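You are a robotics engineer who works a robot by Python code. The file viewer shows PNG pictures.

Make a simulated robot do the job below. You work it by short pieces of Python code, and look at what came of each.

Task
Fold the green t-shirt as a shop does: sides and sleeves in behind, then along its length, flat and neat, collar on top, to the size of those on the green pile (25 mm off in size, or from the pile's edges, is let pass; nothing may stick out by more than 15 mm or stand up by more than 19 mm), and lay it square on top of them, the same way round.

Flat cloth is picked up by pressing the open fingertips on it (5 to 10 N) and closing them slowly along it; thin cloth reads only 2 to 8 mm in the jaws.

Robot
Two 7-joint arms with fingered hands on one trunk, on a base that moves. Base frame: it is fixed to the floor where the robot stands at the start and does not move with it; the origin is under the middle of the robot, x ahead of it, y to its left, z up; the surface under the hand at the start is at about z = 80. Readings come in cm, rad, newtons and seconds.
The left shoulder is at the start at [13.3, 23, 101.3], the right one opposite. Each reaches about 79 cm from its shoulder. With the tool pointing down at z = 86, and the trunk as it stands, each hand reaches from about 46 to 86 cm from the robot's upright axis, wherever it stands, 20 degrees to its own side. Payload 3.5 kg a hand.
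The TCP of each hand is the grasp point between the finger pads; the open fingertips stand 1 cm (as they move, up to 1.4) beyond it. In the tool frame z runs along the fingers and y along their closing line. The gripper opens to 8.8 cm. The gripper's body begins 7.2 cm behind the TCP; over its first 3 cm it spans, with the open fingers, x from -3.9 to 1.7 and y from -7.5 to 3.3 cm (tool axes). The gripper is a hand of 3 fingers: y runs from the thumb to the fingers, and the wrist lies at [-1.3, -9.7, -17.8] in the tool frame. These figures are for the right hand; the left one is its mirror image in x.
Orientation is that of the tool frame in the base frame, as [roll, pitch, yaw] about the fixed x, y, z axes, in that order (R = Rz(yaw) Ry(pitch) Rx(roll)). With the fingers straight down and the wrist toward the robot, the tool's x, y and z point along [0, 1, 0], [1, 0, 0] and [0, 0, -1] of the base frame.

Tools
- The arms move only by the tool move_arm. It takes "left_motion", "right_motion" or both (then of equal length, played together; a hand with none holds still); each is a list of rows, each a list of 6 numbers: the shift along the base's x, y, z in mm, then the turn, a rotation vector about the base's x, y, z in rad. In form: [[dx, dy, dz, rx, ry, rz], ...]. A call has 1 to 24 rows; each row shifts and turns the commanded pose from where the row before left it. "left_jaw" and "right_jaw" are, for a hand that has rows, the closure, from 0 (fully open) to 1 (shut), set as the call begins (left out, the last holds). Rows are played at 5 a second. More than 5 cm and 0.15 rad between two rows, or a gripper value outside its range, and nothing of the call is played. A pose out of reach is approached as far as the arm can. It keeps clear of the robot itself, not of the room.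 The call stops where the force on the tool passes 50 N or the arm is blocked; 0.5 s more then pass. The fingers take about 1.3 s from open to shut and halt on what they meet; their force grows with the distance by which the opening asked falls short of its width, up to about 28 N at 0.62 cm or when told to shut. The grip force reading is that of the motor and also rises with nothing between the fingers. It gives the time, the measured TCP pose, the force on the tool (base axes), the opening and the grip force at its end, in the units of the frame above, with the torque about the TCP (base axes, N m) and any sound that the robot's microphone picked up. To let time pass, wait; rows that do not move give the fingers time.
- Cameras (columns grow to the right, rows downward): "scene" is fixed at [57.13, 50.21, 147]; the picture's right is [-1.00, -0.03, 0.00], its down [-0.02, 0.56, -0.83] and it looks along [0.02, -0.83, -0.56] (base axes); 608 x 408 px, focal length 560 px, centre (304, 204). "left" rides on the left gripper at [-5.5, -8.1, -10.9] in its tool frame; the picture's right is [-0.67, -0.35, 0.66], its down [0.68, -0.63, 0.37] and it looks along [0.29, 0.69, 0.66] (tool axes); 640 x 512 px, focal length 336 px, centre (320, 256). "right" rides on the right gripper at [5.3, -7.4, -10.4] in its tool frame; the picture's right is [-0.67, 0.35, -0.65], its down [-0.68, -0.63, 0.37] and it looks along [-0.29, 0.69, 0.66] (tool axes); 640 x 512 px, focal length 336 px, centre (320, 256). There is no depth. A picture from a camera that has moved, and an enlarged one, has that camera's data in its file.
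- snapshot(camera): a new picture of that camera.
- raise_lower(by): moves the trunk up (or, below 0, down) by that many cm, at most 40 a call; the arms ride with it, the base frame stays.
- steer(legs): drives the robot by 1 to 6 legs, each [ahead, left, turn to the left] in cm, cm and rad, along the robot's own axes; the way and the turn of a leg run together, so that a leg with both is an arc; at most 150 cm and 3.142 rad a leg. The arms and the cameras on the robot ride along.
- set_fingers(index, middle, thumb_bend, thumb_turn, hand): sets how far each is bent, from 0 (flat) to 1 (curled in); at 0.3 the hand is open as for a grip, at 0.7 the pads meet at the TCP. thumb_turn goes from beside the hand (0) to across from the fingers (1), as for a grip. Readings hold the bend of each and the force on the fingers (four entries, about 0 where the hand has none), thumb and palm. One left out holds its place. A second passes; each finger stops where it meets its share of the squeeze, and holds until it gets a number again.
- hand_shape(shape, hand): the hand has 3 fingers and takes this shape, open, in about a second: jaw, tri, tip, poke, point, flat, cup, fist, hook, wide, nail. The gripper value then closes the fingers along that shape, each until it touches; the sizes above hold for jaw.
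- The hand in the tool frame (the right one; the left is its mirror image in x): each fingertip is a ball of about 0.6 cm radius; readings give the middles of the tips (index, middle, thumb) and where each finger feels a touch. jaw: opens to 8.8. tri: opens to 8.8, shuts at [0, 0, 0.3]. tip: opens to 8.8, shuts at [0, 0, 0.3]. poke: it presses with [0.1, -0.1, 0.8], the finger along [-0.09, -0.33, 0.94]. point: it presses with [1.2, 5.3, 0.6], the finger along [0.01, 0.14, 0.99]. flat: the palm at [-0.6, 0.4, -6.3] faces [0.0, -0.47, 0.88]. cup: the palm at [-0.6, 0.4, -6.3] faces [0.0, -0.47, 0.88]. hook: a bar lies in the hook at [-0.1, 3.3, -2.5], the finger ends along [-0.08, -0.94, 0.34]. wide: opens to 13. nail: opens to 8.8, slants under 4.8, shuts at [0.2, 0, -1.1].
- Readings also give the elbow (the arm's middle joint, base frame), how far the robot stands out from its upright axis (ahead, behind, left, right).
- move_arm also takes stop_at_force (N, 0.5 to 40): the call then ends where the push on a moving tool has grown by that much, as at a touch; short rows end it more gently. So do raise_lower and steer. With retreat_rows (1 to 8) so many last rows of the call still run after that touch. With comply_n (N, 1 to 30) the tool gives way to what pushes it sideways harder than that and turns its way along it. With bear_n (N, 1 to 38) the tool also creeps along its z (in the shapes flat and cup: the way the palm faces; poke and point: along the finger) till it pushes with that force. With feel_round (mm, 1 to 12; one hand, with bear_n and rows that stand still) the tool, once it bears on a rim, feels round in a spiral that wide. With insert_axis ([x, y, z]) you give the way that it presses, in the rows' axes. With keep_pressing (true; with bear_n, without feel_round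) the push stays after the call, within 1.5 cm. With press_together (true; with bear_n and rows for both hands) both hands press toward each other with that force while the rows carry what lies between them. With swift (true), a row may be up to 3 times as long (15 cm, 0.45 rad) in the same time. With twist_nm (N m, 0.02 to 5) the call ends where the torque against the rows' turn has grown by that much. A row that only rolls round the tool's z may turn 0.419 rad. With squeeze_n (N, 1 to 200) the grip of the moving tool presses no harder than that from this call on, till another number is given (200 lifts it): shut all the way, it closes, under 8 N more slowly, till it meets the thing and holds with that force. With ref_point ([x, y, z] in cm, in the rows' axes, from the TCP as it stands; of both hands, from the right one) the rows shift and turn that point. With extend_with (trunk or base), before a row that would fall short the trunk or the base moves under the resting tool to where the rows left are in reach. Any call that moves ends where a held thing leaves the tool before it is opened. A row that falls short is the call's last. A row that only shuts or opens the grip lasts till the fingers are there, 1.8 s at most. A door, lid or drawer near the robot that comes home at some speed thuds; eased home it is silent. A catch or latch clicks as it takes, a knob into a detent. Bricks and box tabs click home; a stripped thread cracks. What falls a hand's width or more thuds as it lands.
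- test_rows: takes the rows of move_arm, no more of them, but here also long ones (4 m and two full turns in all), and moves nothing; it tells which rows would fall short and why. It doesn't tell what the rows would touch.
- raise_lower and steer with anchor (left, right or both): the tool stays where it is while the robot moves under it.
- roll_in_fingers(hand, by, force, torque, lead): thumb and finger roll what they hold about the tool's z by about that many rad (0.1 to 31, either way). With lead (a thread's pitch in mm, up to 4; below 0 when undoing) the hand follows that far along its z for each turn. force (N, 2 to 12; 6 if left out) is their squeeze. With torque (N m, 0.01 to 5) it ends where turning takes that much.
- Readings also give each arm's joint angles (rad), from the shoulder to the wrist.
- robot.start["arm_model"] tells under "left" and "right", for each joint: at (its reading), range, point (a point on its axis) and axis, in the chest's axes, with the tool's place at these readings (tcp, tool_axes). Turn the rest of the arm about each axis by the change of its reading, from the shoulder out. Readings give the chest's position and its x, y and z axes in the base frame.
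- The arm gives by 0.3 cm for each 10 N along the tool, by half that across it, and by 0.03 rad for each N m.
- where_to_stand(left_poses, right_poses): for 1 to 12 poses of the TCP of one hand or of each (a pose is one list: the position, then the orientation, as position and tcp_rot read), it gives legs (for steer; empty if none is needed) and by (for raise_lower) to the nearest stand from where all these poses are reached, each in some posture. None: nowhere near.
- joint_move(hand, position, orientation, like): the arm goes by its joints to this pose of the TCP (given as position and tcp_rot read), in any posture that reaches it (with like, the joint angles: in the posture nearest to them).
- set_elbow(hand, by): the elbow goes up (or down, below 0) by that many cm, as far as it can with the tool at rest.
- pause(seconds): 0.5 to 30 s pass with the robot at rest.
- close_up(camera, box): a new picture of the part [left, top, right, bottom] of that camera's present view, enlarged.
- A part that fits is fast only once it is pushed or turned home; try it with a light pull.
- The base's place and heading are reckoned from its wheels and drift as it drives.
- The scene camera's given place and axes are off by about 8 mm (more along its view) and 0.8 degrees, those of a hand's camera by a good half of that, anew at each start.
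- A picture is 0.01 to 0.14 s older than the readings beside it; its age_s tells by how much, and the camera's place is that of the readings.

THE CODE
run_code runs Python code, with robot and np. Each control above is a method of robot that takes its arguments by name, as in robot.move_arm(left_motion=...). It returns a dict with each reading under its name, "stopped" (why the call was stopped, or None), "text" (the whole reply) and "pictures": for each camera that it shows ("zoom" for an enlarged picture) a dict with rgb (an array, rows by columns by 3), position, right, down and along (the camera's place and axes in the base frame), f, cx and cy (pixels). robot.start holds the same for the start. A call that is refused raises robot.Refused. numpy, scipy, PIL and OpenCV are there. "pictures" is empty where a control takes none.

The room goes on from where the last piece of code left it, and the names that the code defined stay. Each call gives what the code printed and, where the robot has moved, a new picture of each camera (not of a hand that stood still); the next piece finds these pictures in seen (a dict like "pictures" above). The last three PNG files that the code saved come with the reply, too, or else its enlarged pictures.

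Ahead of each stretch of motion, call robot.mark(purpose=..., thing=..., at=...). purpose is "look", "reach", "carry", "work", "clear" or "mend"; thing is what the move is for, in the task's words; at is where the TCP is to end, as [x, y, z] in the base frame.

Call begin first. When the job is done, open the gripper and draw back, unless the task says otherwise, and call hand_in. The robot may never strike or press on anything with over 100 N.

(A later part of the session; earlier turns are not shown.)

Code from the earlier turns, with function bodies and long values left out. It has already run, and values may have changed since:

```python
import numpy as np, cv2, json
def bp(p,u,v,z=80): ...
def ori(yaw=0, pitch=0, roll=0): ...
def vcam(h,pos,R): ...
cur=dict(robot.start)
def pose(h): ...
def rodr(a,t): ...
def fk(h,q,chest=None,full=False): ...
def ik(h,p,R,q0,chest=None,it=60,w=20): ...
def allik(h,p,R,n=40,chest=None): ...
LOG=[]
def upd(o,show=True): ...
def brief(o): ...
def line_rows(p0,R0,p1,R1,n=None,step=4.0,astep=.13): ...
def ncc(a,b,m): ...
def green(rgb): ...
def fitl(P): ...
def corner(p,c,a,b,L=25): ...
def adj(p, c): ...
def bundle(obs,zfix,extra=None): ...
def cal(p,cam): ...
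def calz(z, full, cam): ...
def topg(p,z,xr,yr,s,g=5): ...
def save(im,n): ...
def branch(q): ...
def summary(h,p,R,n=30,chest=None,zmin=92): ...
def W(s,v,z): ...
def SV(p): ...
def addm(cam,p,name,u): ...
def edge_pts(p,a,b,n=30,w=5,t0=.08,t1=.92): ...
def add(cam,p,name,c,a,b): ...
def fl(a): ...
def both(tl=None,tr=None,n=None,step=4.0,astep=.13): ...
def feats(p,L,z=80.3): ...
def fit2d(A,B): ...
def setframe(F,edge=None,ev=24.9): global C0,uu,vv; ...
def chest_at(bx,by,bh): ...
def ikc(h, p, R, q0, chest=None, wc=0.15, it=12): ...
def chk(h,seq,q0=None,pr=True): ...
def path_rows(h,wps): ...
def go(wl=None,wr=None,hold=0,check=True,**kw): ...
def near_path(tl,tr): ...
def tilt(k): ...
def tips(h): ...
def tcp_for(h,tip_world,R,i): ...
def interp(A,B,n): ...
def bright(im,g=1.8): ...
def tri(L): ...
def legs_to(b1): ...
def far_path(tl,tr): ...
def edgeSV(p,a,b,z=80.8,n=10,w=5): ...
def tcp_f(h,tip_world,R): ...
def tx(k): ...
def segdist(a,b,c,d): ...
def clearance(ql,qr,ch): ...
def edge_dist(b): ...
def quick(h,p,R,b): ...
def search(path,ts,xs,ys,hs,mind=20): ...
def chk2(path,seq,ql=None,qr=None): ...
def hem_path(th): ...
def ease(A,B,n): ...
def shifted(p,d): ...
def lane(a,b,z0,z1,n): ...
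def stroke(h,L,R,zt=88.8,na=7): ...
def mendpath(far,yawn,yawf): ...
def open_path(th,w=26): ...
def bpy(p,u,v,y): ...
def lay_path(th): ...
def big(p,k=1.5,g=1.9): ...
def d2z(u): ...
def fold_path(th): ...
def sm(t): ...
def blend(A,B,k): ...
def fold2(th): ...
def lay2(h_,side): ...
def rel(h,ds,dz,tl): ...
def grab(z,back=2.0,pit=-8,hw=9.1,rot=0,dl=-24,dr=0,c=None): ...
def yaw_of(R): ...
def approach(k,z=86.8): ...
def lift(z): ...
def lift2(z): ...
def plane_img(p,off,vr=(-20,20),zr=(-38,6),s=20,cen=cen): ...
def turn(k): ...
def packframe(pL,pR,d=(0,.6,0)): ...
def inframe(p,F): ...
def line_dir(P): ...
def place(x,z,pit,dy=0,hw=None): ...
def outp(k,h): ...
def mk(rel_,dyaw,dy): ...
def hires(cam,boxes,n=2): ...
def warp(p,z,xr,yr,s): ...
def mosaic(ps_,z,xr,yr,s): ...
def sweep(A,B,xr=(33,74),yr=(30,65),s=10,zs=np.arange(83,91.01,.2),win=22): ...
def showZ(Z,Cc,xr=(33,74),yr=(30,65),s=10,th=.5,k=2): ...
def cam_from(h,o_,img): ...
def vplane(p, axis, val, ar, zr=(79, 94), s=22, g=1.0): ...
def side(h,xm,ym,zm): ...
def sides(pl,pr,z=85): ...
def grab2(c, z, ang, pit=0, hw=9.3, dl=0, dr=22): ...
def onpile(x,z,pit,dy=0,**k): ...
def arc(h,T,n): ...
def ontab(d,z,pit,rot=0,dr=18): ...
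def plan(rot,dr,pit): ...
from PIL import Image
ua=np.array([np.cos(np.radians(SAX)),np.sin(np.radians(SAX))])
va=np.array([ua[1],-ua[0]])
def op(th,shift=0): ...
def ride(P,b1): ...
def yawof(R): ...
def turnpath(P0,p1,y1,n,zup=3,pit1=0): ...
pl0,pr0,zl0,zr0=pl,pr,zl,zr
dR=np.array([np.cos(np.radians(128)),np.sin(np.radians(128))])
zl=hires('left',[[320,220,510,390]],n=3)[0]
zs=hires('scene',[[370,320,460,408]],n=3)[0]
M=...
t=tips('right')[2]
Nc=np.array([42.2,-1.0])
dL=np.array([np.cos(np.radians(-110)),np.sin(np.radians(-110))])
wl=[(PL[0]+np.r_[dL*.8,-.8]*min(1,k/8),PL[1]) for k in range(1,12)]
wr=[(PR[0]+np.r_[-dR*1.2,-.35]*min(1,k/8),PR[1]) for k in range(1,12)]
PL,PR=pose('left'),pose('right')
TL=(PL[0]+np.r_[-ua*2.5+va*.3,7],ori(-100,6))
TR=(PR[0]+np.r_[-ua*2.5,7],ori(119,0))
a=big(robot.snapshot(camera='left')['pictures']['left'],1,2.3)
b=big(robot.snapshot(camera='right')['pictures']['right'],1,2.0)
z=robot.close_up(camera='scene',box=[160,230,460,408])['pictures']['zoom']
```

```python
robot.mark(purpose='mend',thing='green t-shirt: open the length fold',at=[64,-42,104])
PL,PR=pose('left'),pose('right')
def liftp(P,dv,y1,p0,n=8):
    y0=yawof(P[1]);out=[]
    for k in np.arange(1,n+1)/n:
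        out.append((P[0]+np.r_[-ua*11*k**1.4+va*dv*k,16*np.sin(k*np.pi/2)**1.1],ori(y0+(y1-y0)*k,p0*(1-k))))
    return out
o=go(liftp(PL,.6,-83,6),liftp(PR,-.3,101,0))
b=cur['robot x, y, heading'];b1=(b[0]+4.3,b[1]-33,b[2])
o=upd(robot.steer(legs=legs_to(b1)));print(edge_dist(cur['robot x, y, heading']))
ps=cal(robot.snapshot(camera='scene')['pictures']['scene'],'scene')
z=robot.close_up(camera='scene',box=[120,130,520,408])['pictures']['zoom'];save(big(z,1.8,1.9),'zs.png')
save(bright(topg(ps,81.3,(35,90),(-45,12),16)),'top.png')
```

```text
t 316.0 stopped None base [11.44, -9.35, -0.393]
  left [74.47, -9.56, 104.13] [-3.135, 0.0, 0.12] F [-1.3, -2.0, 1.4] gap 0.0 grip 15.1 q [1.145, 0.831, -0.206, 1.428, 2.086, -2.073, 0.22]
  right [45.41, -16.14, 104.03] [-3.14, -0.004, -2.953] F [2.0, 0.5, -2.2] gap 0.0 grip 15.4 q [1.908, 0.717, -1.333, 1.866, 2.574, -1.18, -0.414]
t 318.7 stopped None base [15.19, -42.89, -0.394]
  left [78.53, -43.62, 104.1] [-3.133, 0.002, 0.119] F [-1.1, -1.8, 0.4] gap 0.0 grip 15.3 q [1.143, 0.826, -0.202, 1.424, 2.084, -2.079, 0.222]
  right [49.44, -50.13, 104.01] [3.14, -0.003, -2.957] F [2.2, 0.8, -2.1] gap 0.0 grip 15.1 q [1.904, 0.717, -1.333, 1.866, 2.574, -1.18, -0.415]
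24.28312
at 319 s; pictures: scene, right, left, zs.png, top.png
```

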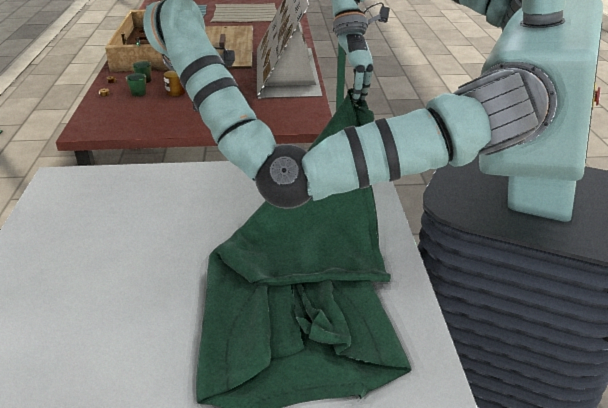

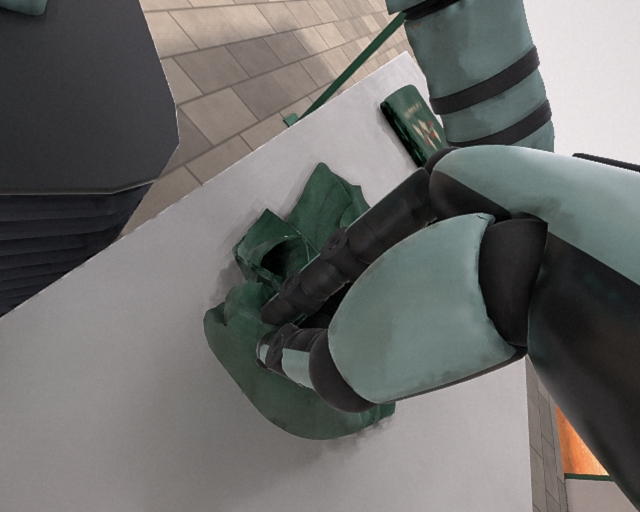

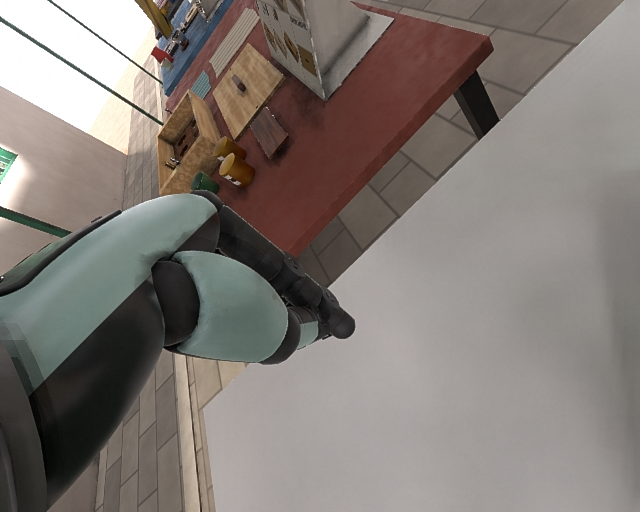

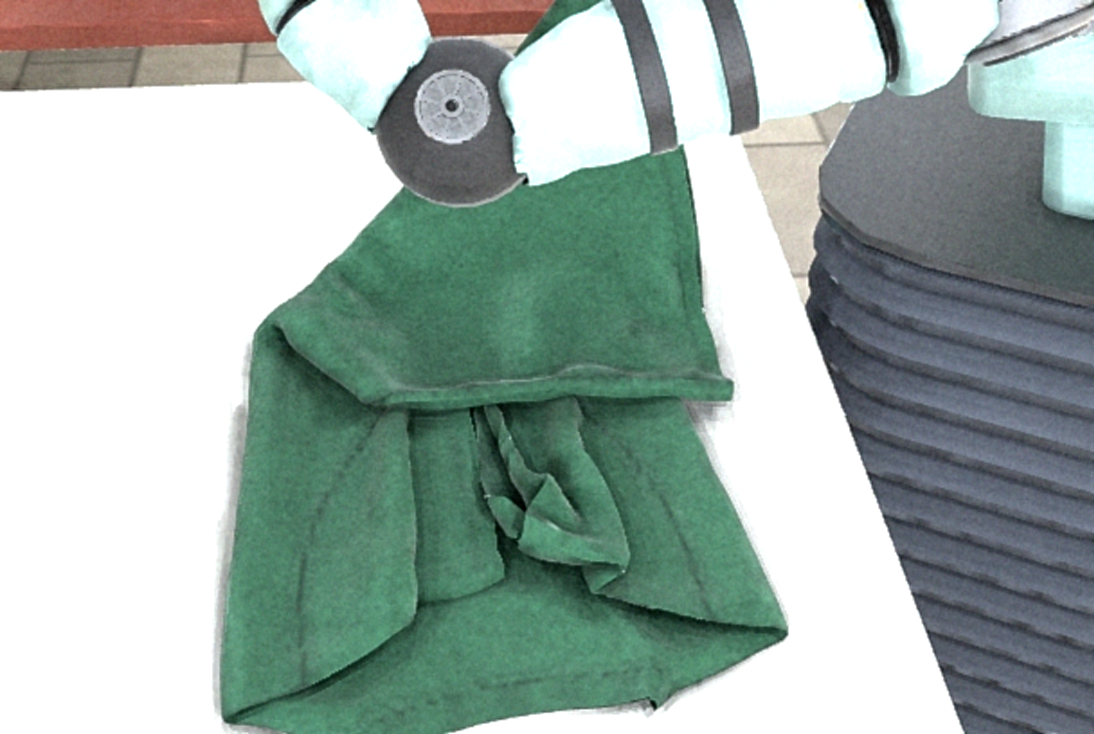

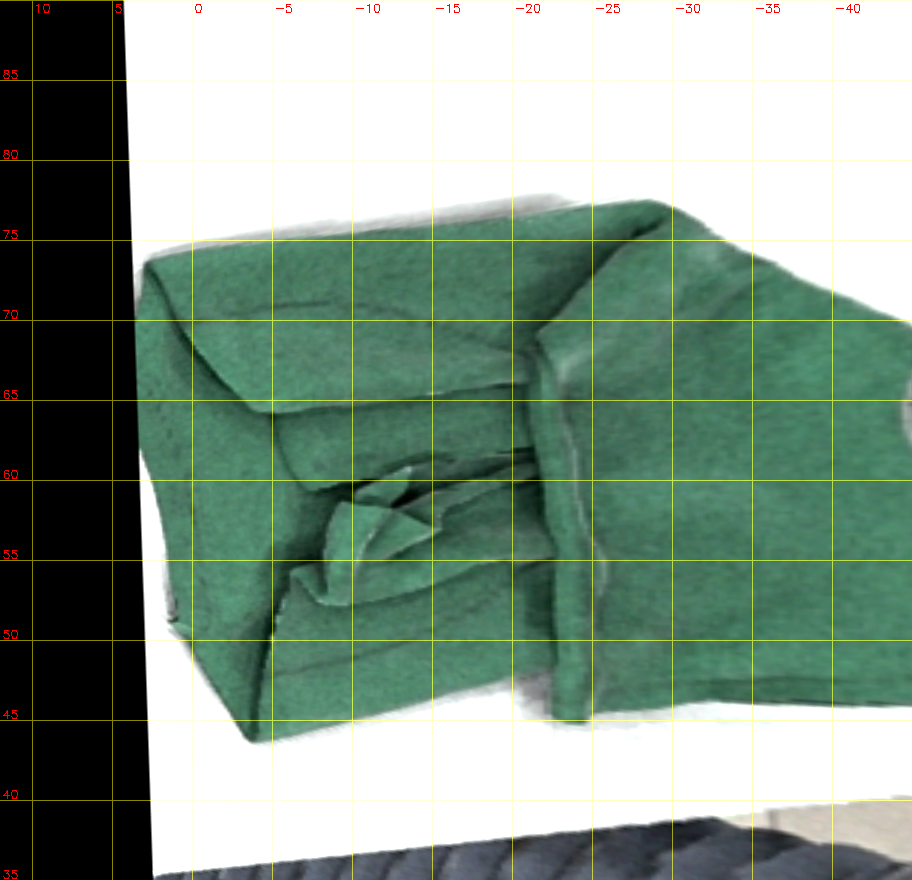

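```python
import os,glob
fs=sorted(glob.glob('*.png')+glob.glob('**/*.png'));print(os.getcwd(),len(fs),fs[:30],fs[-30:])
print([ (i,o.get('time_s'),list(o.get('pictures',{}).keys())) for i,o in enumerate(LOG) if o.get('pictures')][:20])
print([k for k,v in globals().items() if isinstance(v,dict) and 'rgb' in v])
```

```text
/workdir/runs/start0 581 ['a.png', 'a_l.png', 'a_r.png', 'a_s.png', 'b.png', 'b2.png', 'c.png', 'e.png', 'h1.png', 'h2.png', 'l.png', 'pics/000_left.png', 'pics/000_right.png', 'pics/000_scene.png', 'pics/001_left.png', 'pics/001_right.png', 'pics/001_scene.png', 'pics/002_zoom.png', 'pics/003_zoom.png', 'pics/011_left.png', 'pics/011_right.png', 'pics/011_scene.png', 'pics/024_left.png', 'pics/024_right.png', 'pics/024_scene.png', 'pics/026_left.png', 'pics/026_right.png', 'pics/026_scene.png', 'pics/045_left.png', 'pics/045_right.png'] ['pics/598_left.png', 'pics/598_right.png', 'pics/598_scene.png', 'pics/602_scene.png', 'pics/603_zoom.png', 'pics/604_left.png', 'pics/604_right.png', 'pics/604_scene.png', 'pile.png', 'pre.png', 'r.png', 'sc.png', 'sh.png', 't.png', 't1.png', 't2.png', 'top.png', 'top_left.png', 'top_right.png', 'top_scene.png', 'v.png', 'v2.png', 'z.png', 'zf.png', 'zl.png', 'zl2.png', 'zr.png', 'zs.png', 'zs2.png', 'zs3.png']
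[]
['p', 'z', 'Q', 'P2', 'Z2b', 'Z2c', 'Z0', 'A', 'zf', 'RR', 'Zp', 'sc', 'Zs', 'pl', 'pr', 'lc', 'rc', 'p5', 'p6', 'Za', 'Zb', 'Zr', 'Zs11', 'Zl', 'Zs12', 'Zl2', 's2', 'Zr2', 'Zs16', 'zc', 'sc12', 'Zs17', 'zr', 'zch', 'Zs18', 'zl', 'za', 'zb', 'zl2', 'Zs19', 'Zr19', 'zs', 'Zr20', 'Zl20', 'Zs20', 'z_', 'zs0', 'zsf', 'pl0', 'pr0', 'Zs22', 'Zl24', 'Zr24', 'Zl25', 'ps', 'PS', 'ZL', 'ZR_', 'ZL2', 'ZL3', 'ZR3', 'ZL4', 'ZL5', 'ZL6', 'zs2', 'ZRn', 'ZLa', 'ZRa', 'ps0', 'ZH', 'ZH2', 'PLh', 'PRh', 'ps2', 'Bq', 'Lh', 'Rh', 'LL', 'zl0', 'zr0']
at 319 s; pictures: none, as the robot has not moved
```

```python
fs=sorted(glob.glob('pics/*_scene.png'));print(len(fs),[f[5:8] for f in fs])
sel=[f for f in fs if 150<int(f[5:8])<420][::3][:20]
ims=[]
for f in sel:
    im=np.array(Image.open(f).convert('RGB'))[150:408,130:480];im=bright(im,1.6).copy();cv2.putText(im,f[5:8],(3,14),0,.5,(255,0,0),1);ims.append(im)
while len(ims)%4: ims.append(np.zeros_like(ims[0]))
save(np.vstack([np.hstack(ims[i:i+4]) for i in range(0,len(ims),4)]),'sheet.png')
```

```text
118 ['000', '001', '011', '024', '026', '045', '047', '063', '067', '075', '078', '083', '085', '090', '092', '095', '097', '101', '105', '109', '115', '116', '121', '124', '127', '132', '137', '143', '149', '156', '160', '164', '168', '173', '176', '181', '185', '189', '194', '204', '210', '217', '222', '227', '233', '237', '241', '245', '249', '252', '258', '259', '269', '274', '278', '283', '288', '294', '295', '304', '308', '312', '318', '321', '327', '332', '338', '342', '345', '349', '352', '356', '360', '361', '365', '366', '371', '377', '384', '389', '393', '397', '406', '407', '414', '420', '425', '433', '438', '440', '442', '451', '456', '473', '490', '506', '512', '518', '521', '523', '524', '526', '532', '534', '541', '544',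 '547', '552', '553', '557', '560', '566', '569', '580', '591', '598', '602', '604']
at 319 s; pictures: sheet.png
```

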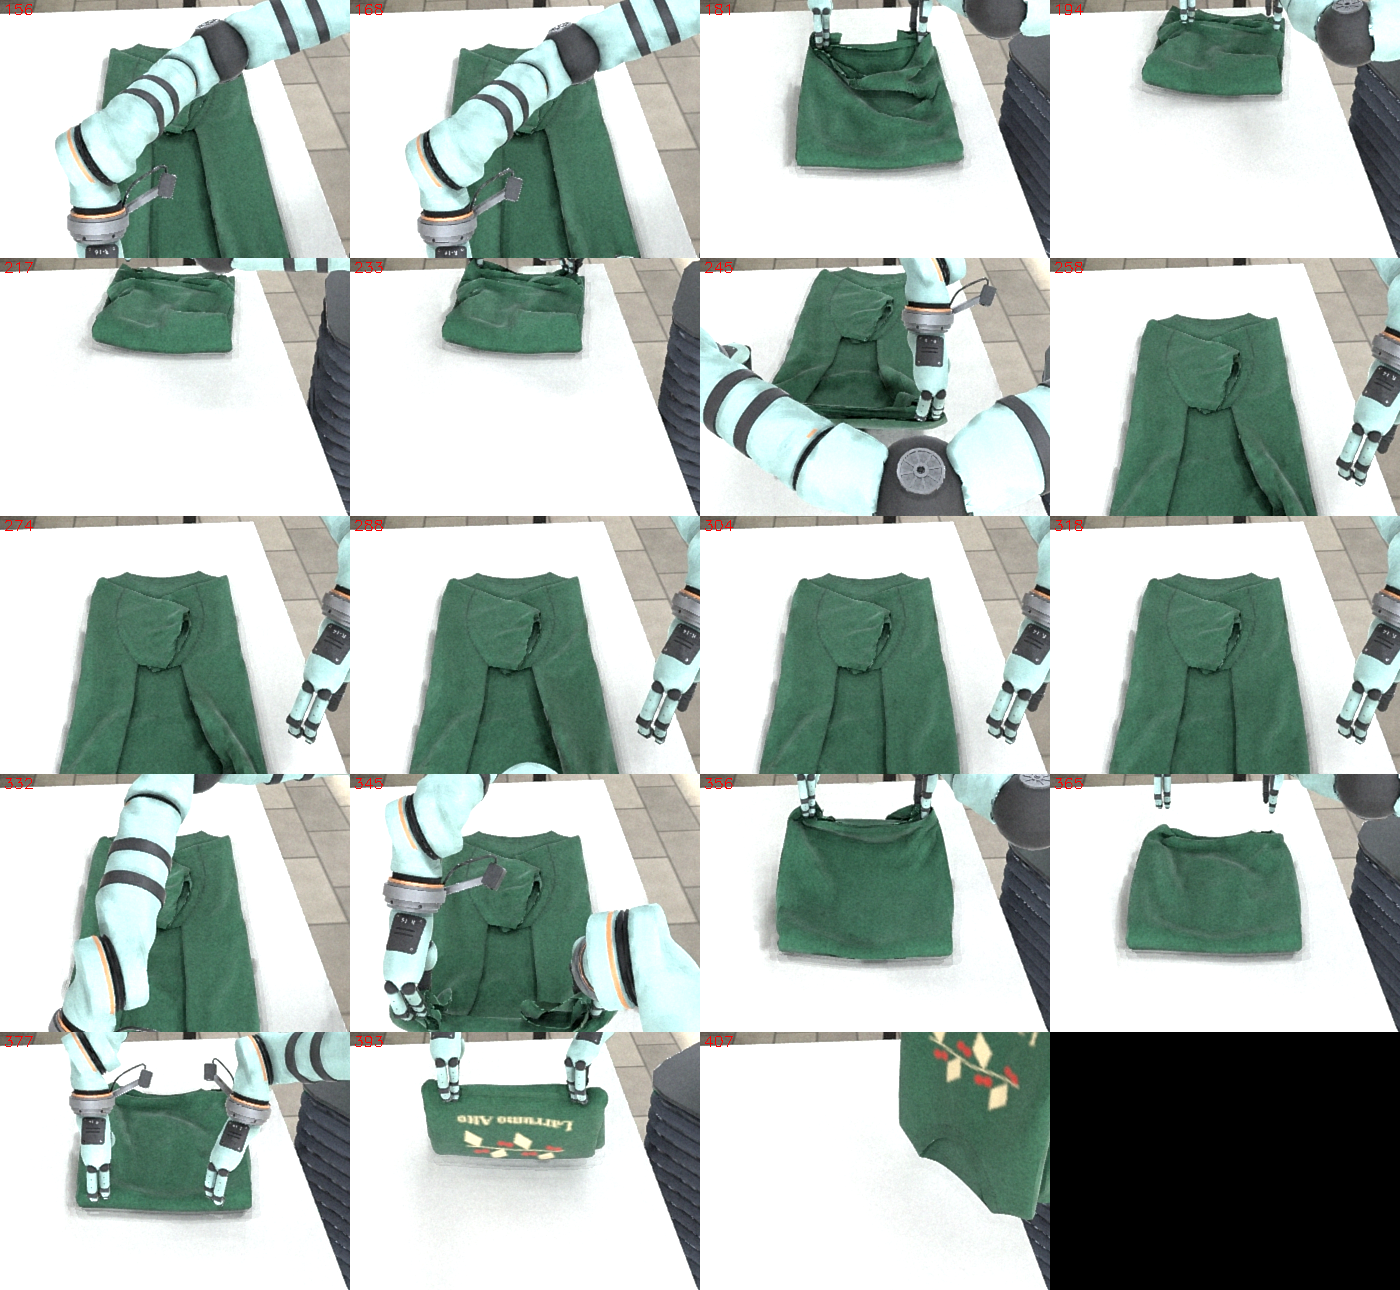

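```python
zs=hires('scene',[[330,225,410,300]],n=4)[0];zs['rgb']=zs['rgb'].astype(np.uint8);save(big(zs,1.5,2.4),'zs.png')
zs2=hires('scene',[[240,265,380,375]],n=4)[0];zs2['rgb']=zs2['rgb'].astype(np.uint8);save(big(zs2,1.7,2.4),'zs2.png')
zr=hires('right',[[190,150,410,440]],n=4)[0];zr['rgb']=zr['rgb'].astype(np.uint8);save(big(zr,1.6,2.3),'zr.png')
print(cur["left joints allow a turn about the tool's z of"],cur["right joints allow a turn about the tool's z of"])
```

```text
[0.873, -2.793] [1.92, -0.524]
at 323 s; pictures: zs.png, zs2.png, zr.png
```

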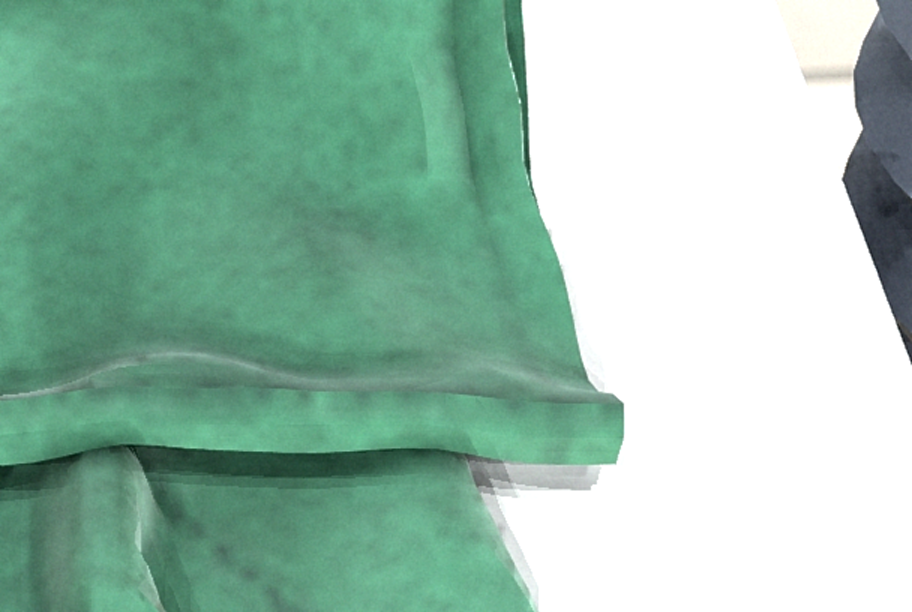

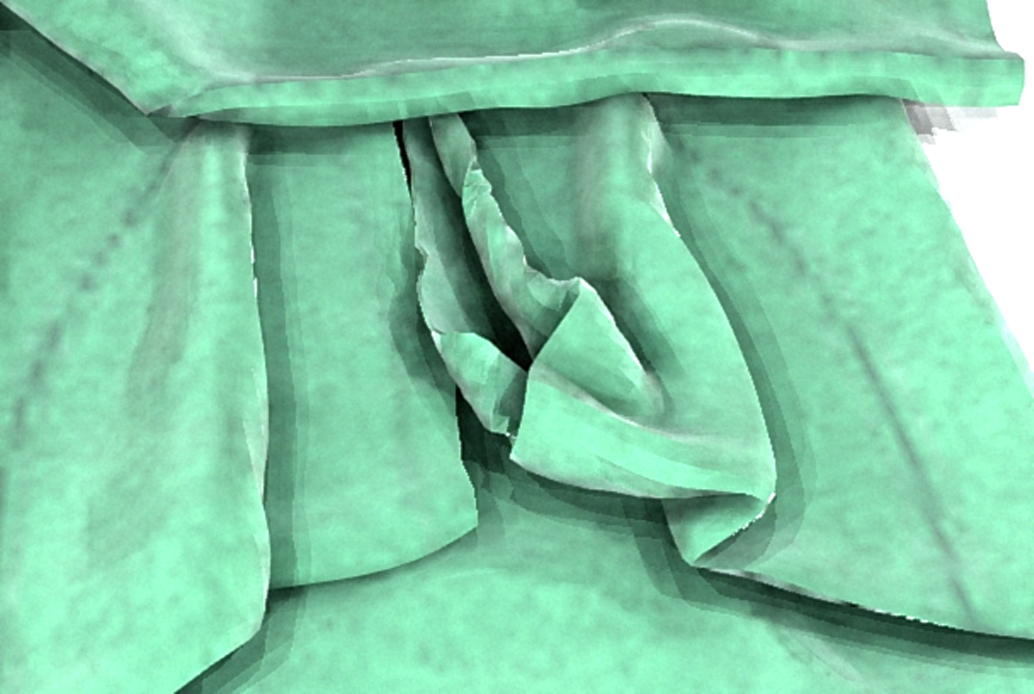

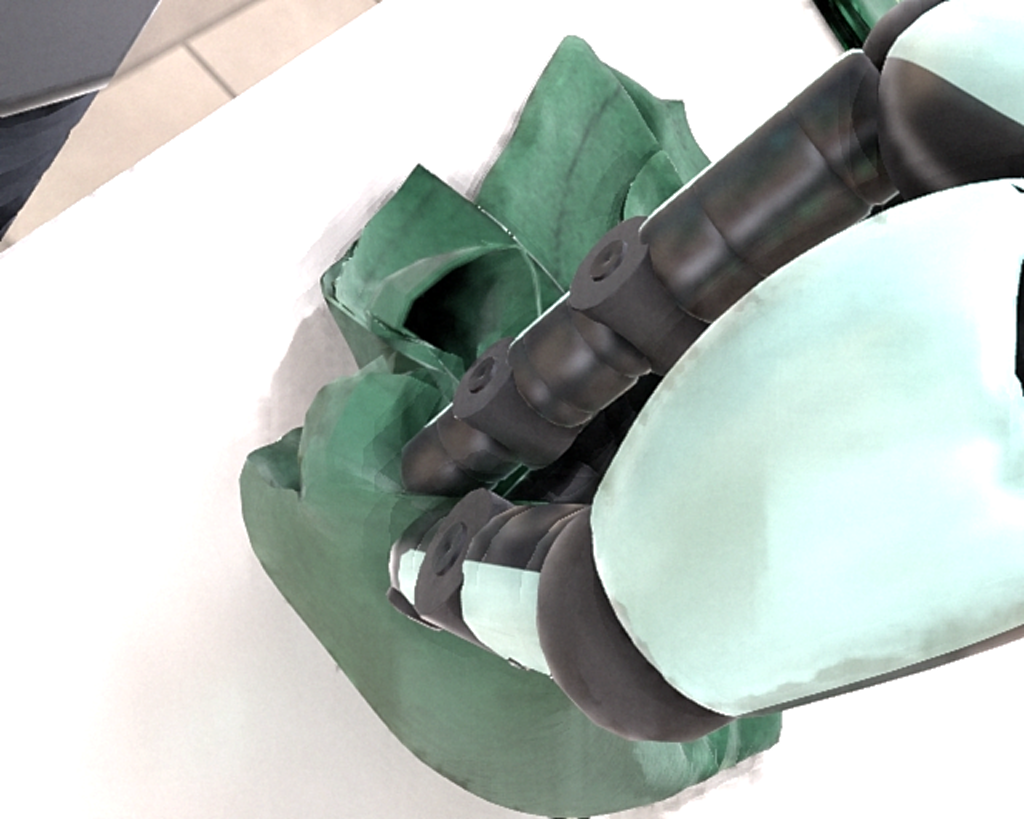

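```python
OFF=np.array([-1.2,-.7,0])
for z in (80.8,81.5,82.5): print([(bp(zs,u/1.5,v/1.5,z)+OFF).round(1).tolist() for u,v in[(617,463),(623,402),(590,388),(540,215),(465,455)]])
print(tri([(zs,(617/1.5,463/1.5)),(zr,(420/1.6,165/1.6))]))
t=tips('right');print(t)
PRn=pose('right')
for b in [(-1,-41,.1),(2,-42,.2),(3,-44,.25),(0,-36,-.05)]:
  for yw in(-45,-60):
    print(b,yw)
    chk2(None,[(dict(left=ride(pose('left'),b),right=PRn),b),(dict(left=((52,-22,92),ori(yw-5,5)),right=PRn),b),(dict(left=((44.5,-24,81.5),ori(yw,8)),right=PRn),b)])
```

```text
[[43.7, -23.7, 80.8], [43.4, -25.6, 80.8], [44.0, -26.1, 80.8], [44.7, -32.0, 80.8], [46.9, -23.8, 80.8]]
[[43.8, -22.9, 81.5], [43.5, -24.8, 81.5], [44.2, -25.3, 81.5], [44.8, -31.1, 81.5], [47.0, -23.0, 81.5]]
[[44.0, -21.8, 82.5], [43.7, -23.7, 82.5], [44.3, -24.1, 82.5], [45.0, -29.9, 82.5], [47.1, -21.9, 82.5]]
(array([ 43.97670996, -23.51530418,  80.36641697]), [0.81, 0.81])
[[ 48.97024067 -50.45128228 103.76119513]
 [ 50.48839478 -50.13729675 103.75659292]
 [ 49.71251956 -51.31992328 103.83790795]]
(-1, -41, 0.1) -45
 [ -1.  -41.    0.1] L err 0.0 m 0.77 [ 1.2  0.9 -0.3  1.4  2.1 -2.   0.2] ez 106 | R err 0.0 m 0.32 [ 1.4  1.1 -0.9  1.7  2.5 -1.6 -0.3] ez 115 | clear 39
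 [ -1.  -41.    0.1] L err 0.0 m 0.75 [ 0.9  0.7 -0.4  1.8  1.6 -1.6  0.3] ez 97 | R err 0.0 m 0.36 [ 1.4  1.  -0.8  1.7  2.5 -1.7 -0.2] ez 112 | clear 30
 [ -1.  -41.    0.1] L err 0.0 m 0.50 [ 0.5  0.7 -0.5  2.   1.2 -1.3  0.3] ez 90 | R err 0.0 m 0.38 [ 1.3  1.  -0.7  1.7  2.5 -1.8 -0.2] ez 111 | clear 33
(-1, -41, 0.1) -60
 [ -1.  -41.    0.1] L err 0.0 m 0.77 [ 1.2  0.9 -0.3  1.4  2.1 -2.   0.2] ez 106 | R err 0.0 m 0.32 [ 1.4  1.1 -0.9  1.7  2.5 -1.6 -0.3] ez 115 | clear 39
 [ -1.  -41.    0.1] L err 0.0 m 0.88 [ 0.9  0.7 -0.4  1.6  1.8 -1.7 -0. ] ez 97 | R err 0.0 m 0.36 [ 1.4  1.  -0.8  1.7  2.5 -1.7 -0.2] ez 112 | clear 31
 [ -1.  -41.    0.1] L err 0.0 m 0.61 [ 0.5  0.7 -0.4  1.9  1.5 -1.4 -0.1] ez 91 | R err 0.0 m 0.38 [ 1.3  1.  -0.7  1.7  2.5 -1.8 -0.2] ez 111 | clear 33
(2, -42, 0.2) -45
 [  2.  -42.    0.2] L err 0.0 m 0.77 [ 1.2  0.9 -0.3  1.4  2.1 -2.   0.2] ez 106 | R err 0.0 m 0.31 [ 1.5  1.4 -1.   1.9  2.6 -1.4 -0.3] ez 118 | clear 43
 [  2.  -42.    0.2] L err 0.0 m 0.72 [ 0.9  0.7 -0.4  1.8  1.6 -1.6  0.3] ez 97 | R err 0.0 m 0.35 [ 1.3  1.3 -0.8  1.9  2.5 -1.5 -0.2] ez 115 | clear 30
 [  2.  -42.    0.2] L err 0.0 m 0.48 [ 0.5  0.7 -0.5  2.   1.2 -1.3  0.3] ez 90 | R err 0.0 m 0.37 [ 1.2  1.2 -0.7  1.9  2.5 -1.6 -0.2] ez 113 | clear 33
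(2, -42, 0.2) -60
 [  2.  -42.    0.2] L err 0.0 m 0.77 [ 1.2  0.9 -0.3  1.4  2.1 -2.   0.2] ez 106 | R err 0.0 m 0.31 [ 1.5  1.4 -1.   1.9  2.6 -1.4 -0.3] ez 118 | clear 43
 [  2.  -42.    0.2] L err 0.0 m 0.86 [ 0.9  0.6 -0.4  1.7  1.9 -1.7 -0. ] ez 97 | R err 0.0 m 0.35 [ 1.3  1.3 -0.8  1.9  2.5 -1.5 -0.2] ez 115 | clear 31
 [  2.  -42.    0.2] L err 0.0 m 0.59 [ 0.6  0.6 -0.5  1.9  1.5 -1.4 -0.1] ez 90 | R err 0.0 m 0.37 [ 1.2  1.2 -0.7  1.9  2.5 -1.6 -0.2] ez 113 | clear 33
(3, -44, 0.25) -45
 [  3.   -44.     0.25] L err 0.0 m 0.77 [ 1.2  0.9 -0.3  1.4  2.1 -2.   0.2] ez 106 | R err 0.0 m 0.33 [ 1.5  1.4 -1.1  2.   2.5 -1.3 -0.3] ez 119 | clear 44
 [  3.   -44.     0.25] L err 0.0 m 0.75 [ 0.9  0.7 -0.4  1.8  1.7 -1.6  0.2] ez 97 | R err 0.0 m 0.37 [ 1.4  1.4 -0.9  2.   2.5 -1.4 -0.2] ez 117 | clear 30
 [  3.   -44.     0.25] L err 0.0 m 0.50 [ 0.5  0.7 -0.5  2.   1.3 -1.3  0.2] ez 90 | R err 0.0 m 0.39 [ 1.3  1.3 -0.8  2.   2.5 -1.5 -0.1] ez 115 | clear 33
(3, -44, 0.25) -60
 [  3.   -44.     0.25] L err 0.0 m 0.77 [ 1.2  0.9 -0.3  1.4  2.1 -2.   0.2] ez 106 | R err 0.0 m 0.33 [ 1.5  1.4 -1.1  2.   2.5 -1.3 -0.3] ez 119 | clear 44
 [  3.   -44.     0.25] L err 0.0 m 0.88 [ 1.   0.6 -0.4  1.6  1.9 -1.7 -0.1] ez 97 | R err 0.0 m 0.37 [ 1.4  1.4 -0.9  2.   2.5 -1.4 -0.2] ez 117 | clear 31
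 [  3.   -44.     0.25] L err 0.0 m 0.61 [ 0.6  0.6 -0.5  1.9  1.6 -1.4 -0.1] ez 90 | R err 0.0 m 0.39 [ 1.3  1.3 -0.8  2.   2.5 -1.5 -0.1] ez 115 | clear 33
(0, -36, -0.05) -45
 [  0.   -36.    -0.05] L err 0.0 m 0.77 [ 1.2  0.9 -0.3  1.4  2.1 -2.   0.2] ez 106 | R err 0.0 m 0.28 [ 1.4  1.  -0.9  1.5  2.6 -1.8 -0.3] ez 113 | clear 36
 [  0.   -36.    -0.05] L err 0.0 m 0.54 [ 0.7  0.8 -0.3  2.   1.6 -1.6  0.5] ez 97 | R err 0.0 m 0.32 [ 1.4  0.9 -0.7  1.5  2.5 -1.9 -0.2] ez 111 | clear 30
 [  0.   -36.    -0.05] L err 0.0 m 0.34 [ 0.4  0.7 -0.4  2.2  1.1 -1.3  0.5] ez 90 | R err 0.0 m 0.33 [ 1.3  0.9 -0.7  1.5  2.5 -1.9 -0.2] ez 110 | clear 33
(0, -36, -0.05) -60
 [  0.   -36.    -0.05] L err 0.0 m 0.77 [ 1.2  0.9 -0.3  1.4  2.1 -2.   0.2] ez 106 | R err 0.0 m 0.28 [ 1.4  1.  -0.9  1.5  2.6 -1.8 -0.3] ez 113 | clear 36
 [  0.   -36.    -0.05] L err 0.0 m 0.65 [ 0.8  0.8 -0.3  1.9  1.8 -1.6  0.2] ez 97 | R err 0.0 m 0.32 [ 1.4  0.9 -0.7  1.5  2.5 -1.9 -0.2] ez 111 | clear 31
 [  0.   -36.    -0.05] L err 0.0 m 0.43 [ 0.4  0.7 -0.4  2.1  1.4 -1.3  0.1] ez 90 | R err 0.0 m 0.33 [ 1.3  0.9 -0.7  1.5  2.5 -1.9 -0.2] ez 110 | clear 33
at 323 s; pictures: none, as the robot has not moved
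```

```python
robot.mark(purpose='mend',thing='dropped hem corner of the green t-shirt',at=[44.5,-24,86])
o=upd(robot.steer(legs=legs_to((1,-42,.12)),anchor='right'));print([l for l in o['text'].split('\n') if 'short' in l])
print(yawof(pose('left')[1]))
```

```text
t 328.3 stopped None base [1.29, -41.76, 0.135]
  left [55.72, -10.56, 104.14] [-3.135, 0.0, 0.651] F [1.2, -2.7, -1.1] gap 0.0 grip 15.1 q [1.14, 0.824, -0.202, 1.424, 2.08, -2.077, 0.218]
  right [49.34, -49.14, 104.04] [-3.142, -0.005, -2.937] F [0.4, 1.1, -2.2] gap 0.0 grip 14.9 q [1.717, 1.258, -1.333, 1.801, 2.632, -1.293, -0.475]
[]
-52.70044753698341
at 328 s; pictures: scene, right, left
```

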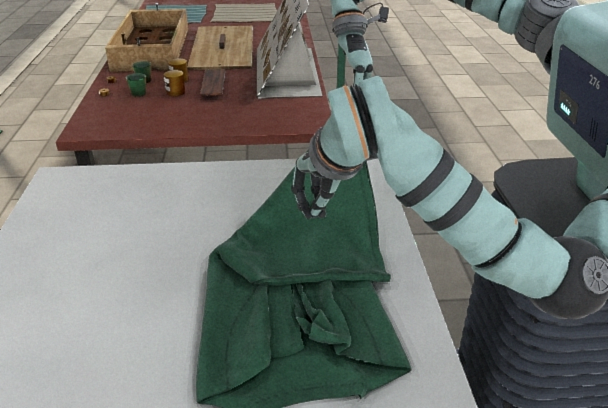

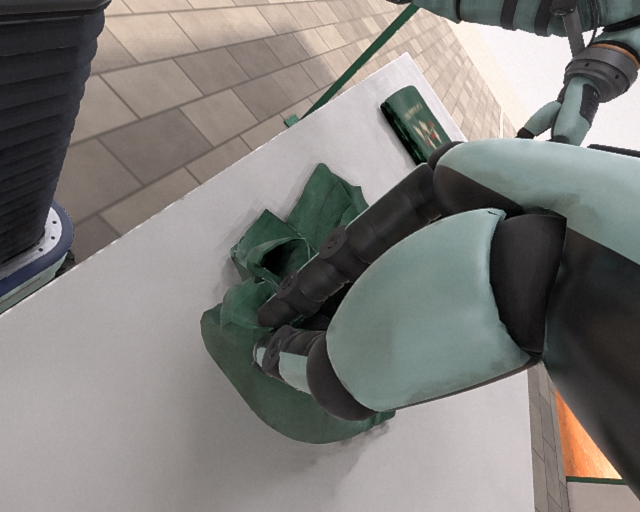

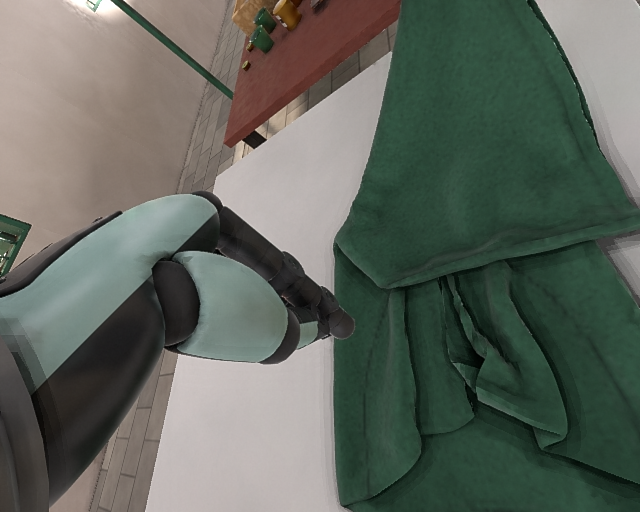

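```python
plA=cal(seen['left'],'left');psA=cal(seen['scene'],'scene')
TL=(np.array([44.8,-22.8,87.0]),ori(-55,8))
o=go(interp(pose('left'),TL,9),None,left_jaw=.45);print(tips('left').round(1))
pl=cal(robot.snapshot(camera='left')['pictures']['left'],'left');save(big(pl,1.6,2.2),'l.png')
zs=hires('scene',[[330,200,430,310]],n=3)[0];zs['rgb']=zs['rgb'].astype(np.uint8);save(big(zs,1.5,2.2),'zs.png')
```

```text
t 333.8 stopped None base [1.3, -41.76, 0.135]
  left [44.75, -22.72, 87.02] [3.007, -0.002, 0.606] F [1.7, -2.4, 0.5] gap 4.9 grip 0.0 q [0.51, 0.536, -0.185, 2.04, 1.588, -1.749, 0.148]
  right [49.31, -49.16, 104.05] [3.14, -0.005, -2.937] F [0.7, 1.4, -0.8] gap 0.0 grip 15.4 q [1.717, 1.255, -1.333, 1.799, 2.632, -1.293, -0.476]
[[ 46.  -25.5  87. ]
 [ 47.3 -24.7  86.9]
 [ 43.  -20.3  86.3]]
at 335 s; pictures: scene, left, l.png, zs.png
```

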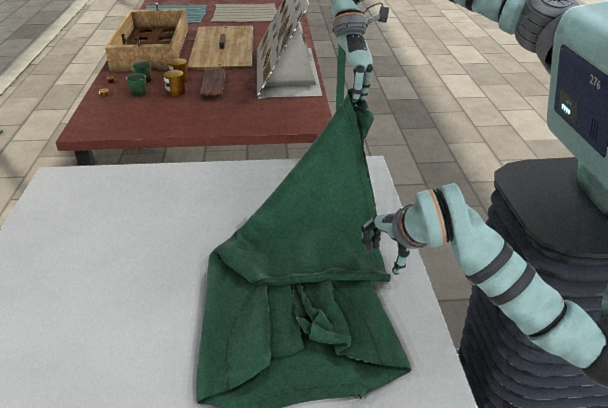

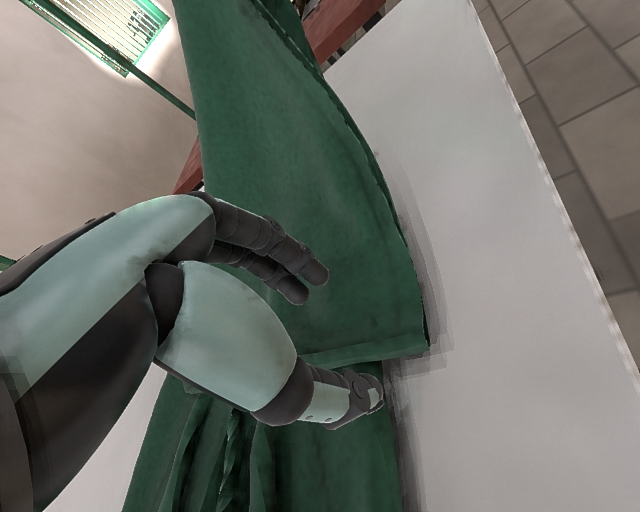

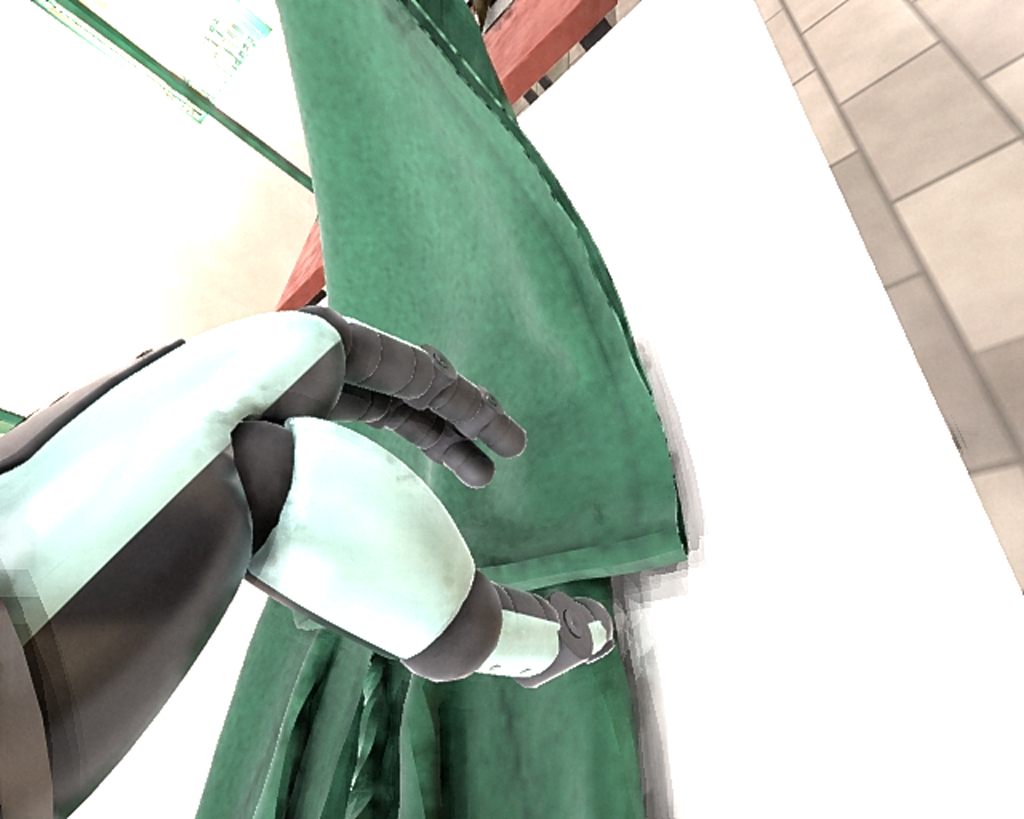

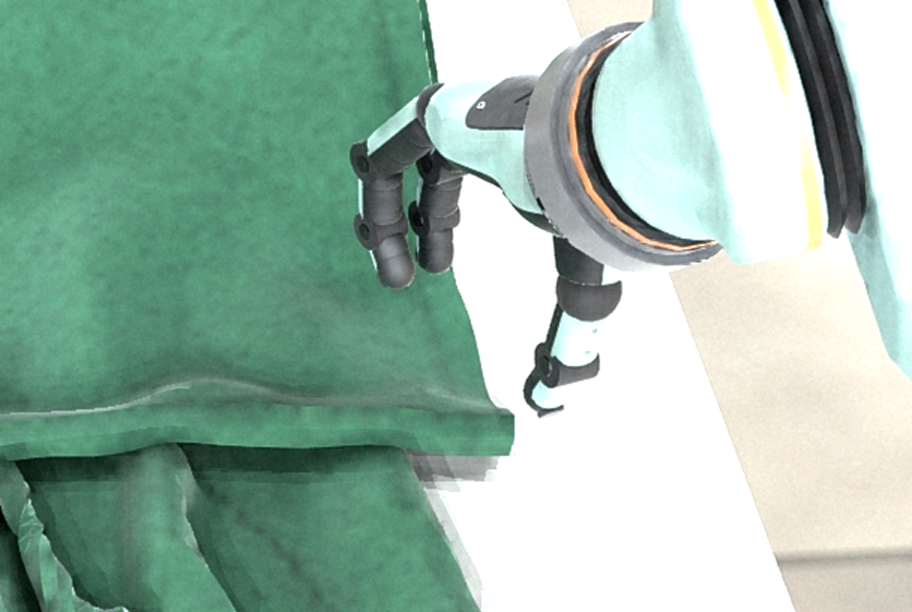

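```python
t=tips('left');so=np.mean([t[1]-bp(zs,396/1.5,269/1.5,t[1][2]),t[0]-bp(zs,434/1.5,255/1.5,t[0][2])],0);print('scene offset',so)
def shifted(p,d): q=dict(p);q['position']=np.array(p['position'])+d;return q
zs_=shifted(zs,so)
print(tri([(zs_,(511/1.5,454/1.5)),(pl,(687/1.6,558/1.6))]))
for z in(80.5,81.3,82):print([bp(pl,u/1.6,v/1.6,z).round(1).tolist() for u,v in[(687,558),(678,530),(611,576),(625,700),(655,400)]])
```

```text
scene offset [-1.4697621  -0.29978228  0.        ]
(array([ 43.38335582, -23.31335428,  80.80257043]), [0.02, 0.02])
[[43.6, -23.4, 80.5], [43.9, -24.4, 80.5], [46.6, -22.9, 80.5], [45.7, -19.0, 80.5], [45.1, -30.0, 80.5]]
[[43.1, -23.2, 81.3], [43.5, -24.1, 81.3], [46.0, -22.7, 81.3], [45.1, -18.9, 81.3], [44.6, -29.5, 81.3]]
[[42.7, -22.9, 82.0], [43.0, -23.8, 82.0], [45.5, -22.5, 82.0], [44.6, -18.9, 82.0], [44.1, -28.9, 82.0]]
at 335 s; pictures: none, as the robot has not moved
```

```python
robot.mark(purpose='mend',thing='dropped hem corner of the green t-shirt (pinch)',at=[45.5,-25.8,81.2])
Cn=np.array([43.4,-23.3]);dL=np.array([np.cos(np.radians(-51)),np.sin(np.radians(-51))])
TL=(np.r_[Cn+dL*1.3,81.2],ori(-51,5))
o=go(ease(pose('left'),TL,6),None,hold=1);print(tips('left').round(2))
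wl=[(TL[0]+np.r_[dL*2.0,-.3]*min(1,k/9),TL[1]) for k in range(1,13)]
o=go(wl,None,left_jaw=1,squeeze_n=7.5,check=False)
PL=pose('left');T2=(PL[0]+np.array([3,-1.5,8.5]),ori(-48,3))
o=go([PL]+[(p_+np.array([0,0,1.2*np.sin(np.pi*(i+1)/5)]),R_) for i,(p_,R_) in enumerate(interp(PL,T2,5))],None,left_jaw=1,squeeze_n=17)
zs=hires('scene',[[230,130,450,330]],n=2)[0];zs['rgb']=zs['rgb'].astype(np.uint8);save(big(zs,1.7,2.0),'zs.png')
```

```text
t 336.6 stopped None base [1.3, -41.76, 0.135]
  left [44.19, -24.34, 81.29] [3.049, -0.002, 0.684] F [1.5, -1.7, 2.2] gap 4.9 grip 0.0 q [0.414, 0.431, -0.251, 2.007, 1.353, -1.67, 0.108]
  right [49.28, -49.18, 104.08] [3.14, -0.005, -2.937] F [0.8, 1.7, -0.9] gap 0.0 grip 15.0 q [1.717, 1.255, -1.333, 1.799, 2.632, -1.293, -0.476]
[[ 45.69 -27.02  81.17]
 [ 46.87 -26.06  81.08]
 [ 42.31 -21.91  80.68]]
t 339.5 stopped None base [1.3, -41.76, 0.135]
  left [45.49, -25.77, 81.19] [3.06, 0.005, 0.684] F [-0.7, 0.8, 9.3] gap 0.0 grip 0.0 q [0.468, 0.403, -0.284, 1.95, 1.328, -1.67, 0.127]
  right [49.26, -49.18, 104.08] [3.14, -0.005, -2.937] F [0.8, 2.3, -1.4] gap 0.0 grip 15.4 q [1.717, 1.253, -1.333, 1.796, 2.634, -1.295, -0.476]
t 341.3 stopped None base [1.3, -41.76, 0.135]
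  left [48.55, -27.3, 89.33] [3.086, -0.003, 0.731] F [1.0, -2.5, -0.5] gap 0.0 grip 17.1 q [0.714, 0.442, -0.312, 1.957, 1.45, -1.861, 0.445]
  right [49.31, -49.2, 104.07] [3.14, -0.005, -2.937] F [0.9, 2.2, -1.5] gap 0.0 grip 14.9 q [1.717, 1.257, -1.333, 1.801, 2.632, -1.293, -0.476]
at 342 s; pictures: scene, left, zs.png
```

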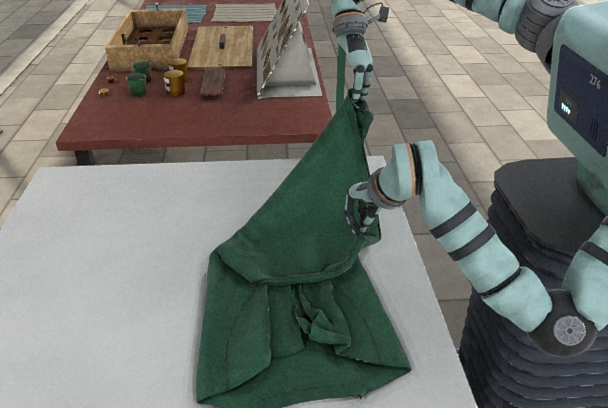

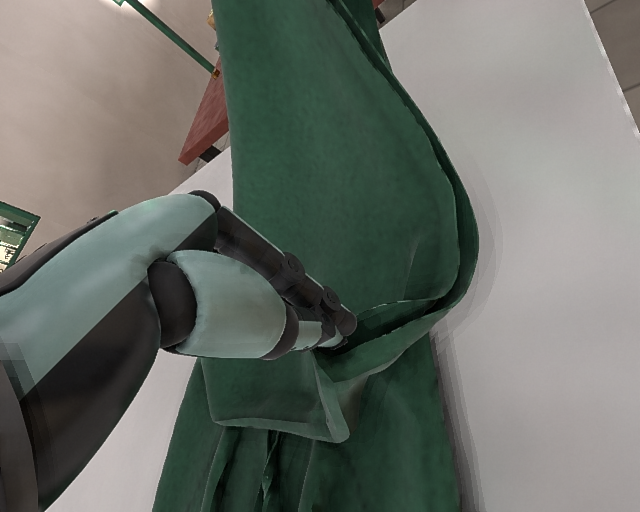

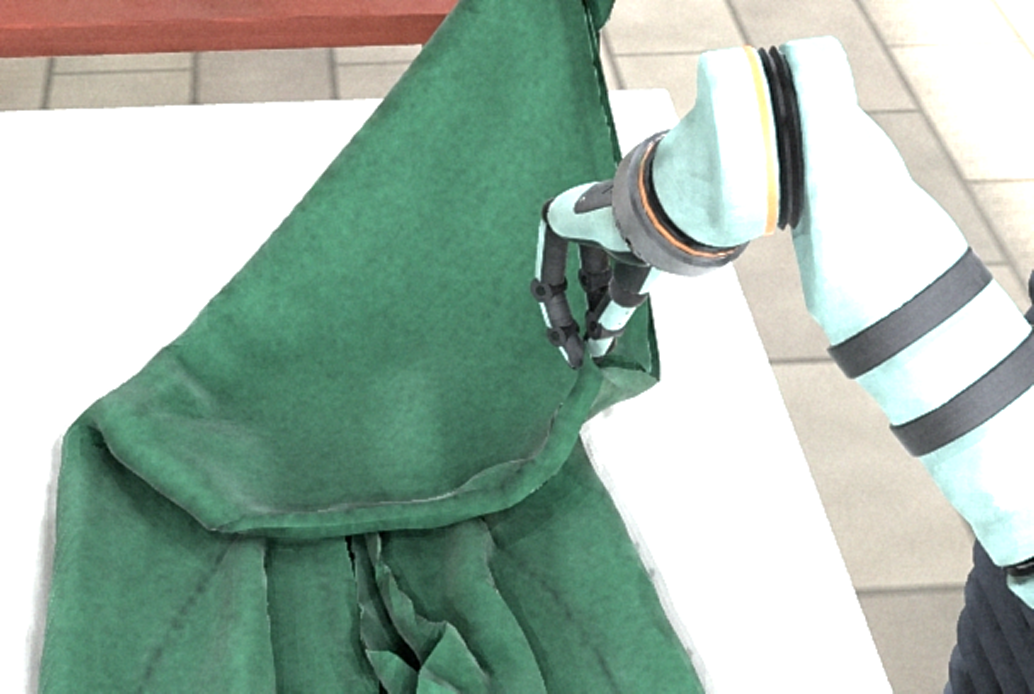

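```python
zl=hires('left',[[280,270,420,400]],n=3)[0];zl['rgb']=zl['rgb'].astype(np.uint8);save(big(zl,1.4,2.4),'zl.png')
zs=hires('scene',[[335,205,395,260]],n=3)[0];zs['rgb']=zs['rgb'].astype(np.uint8);save(big(zs,1.5,2.2),'zs.png')
print(cur['left_finger forces'],cur.get('left_touch'),cur['left_bend'],cur['left_fingertips'],cur['right_finger forces'],cur['right_fingertips'])
```

```text
[0.0, 0.0, 0.0, 0.1, 0.0, 0.1] [None, None, [-0.16, -1.7, 1.1]] [0.72, 0.71, 0.7, 1.0] [[-0.44, -0.23, 0.18], [1.0, -0.15, 0.4], [0.24, -0.1, 0.23]] [0.0, 0.1, 0.0, 0.0, 0.0, 0.1] [[0.52, -0.23, 0.25], [-1.03, -0.2, 0.25], [-0.17, -1.23, 0.23]]
at 345 s; pictures: zl.png, zs.png
```

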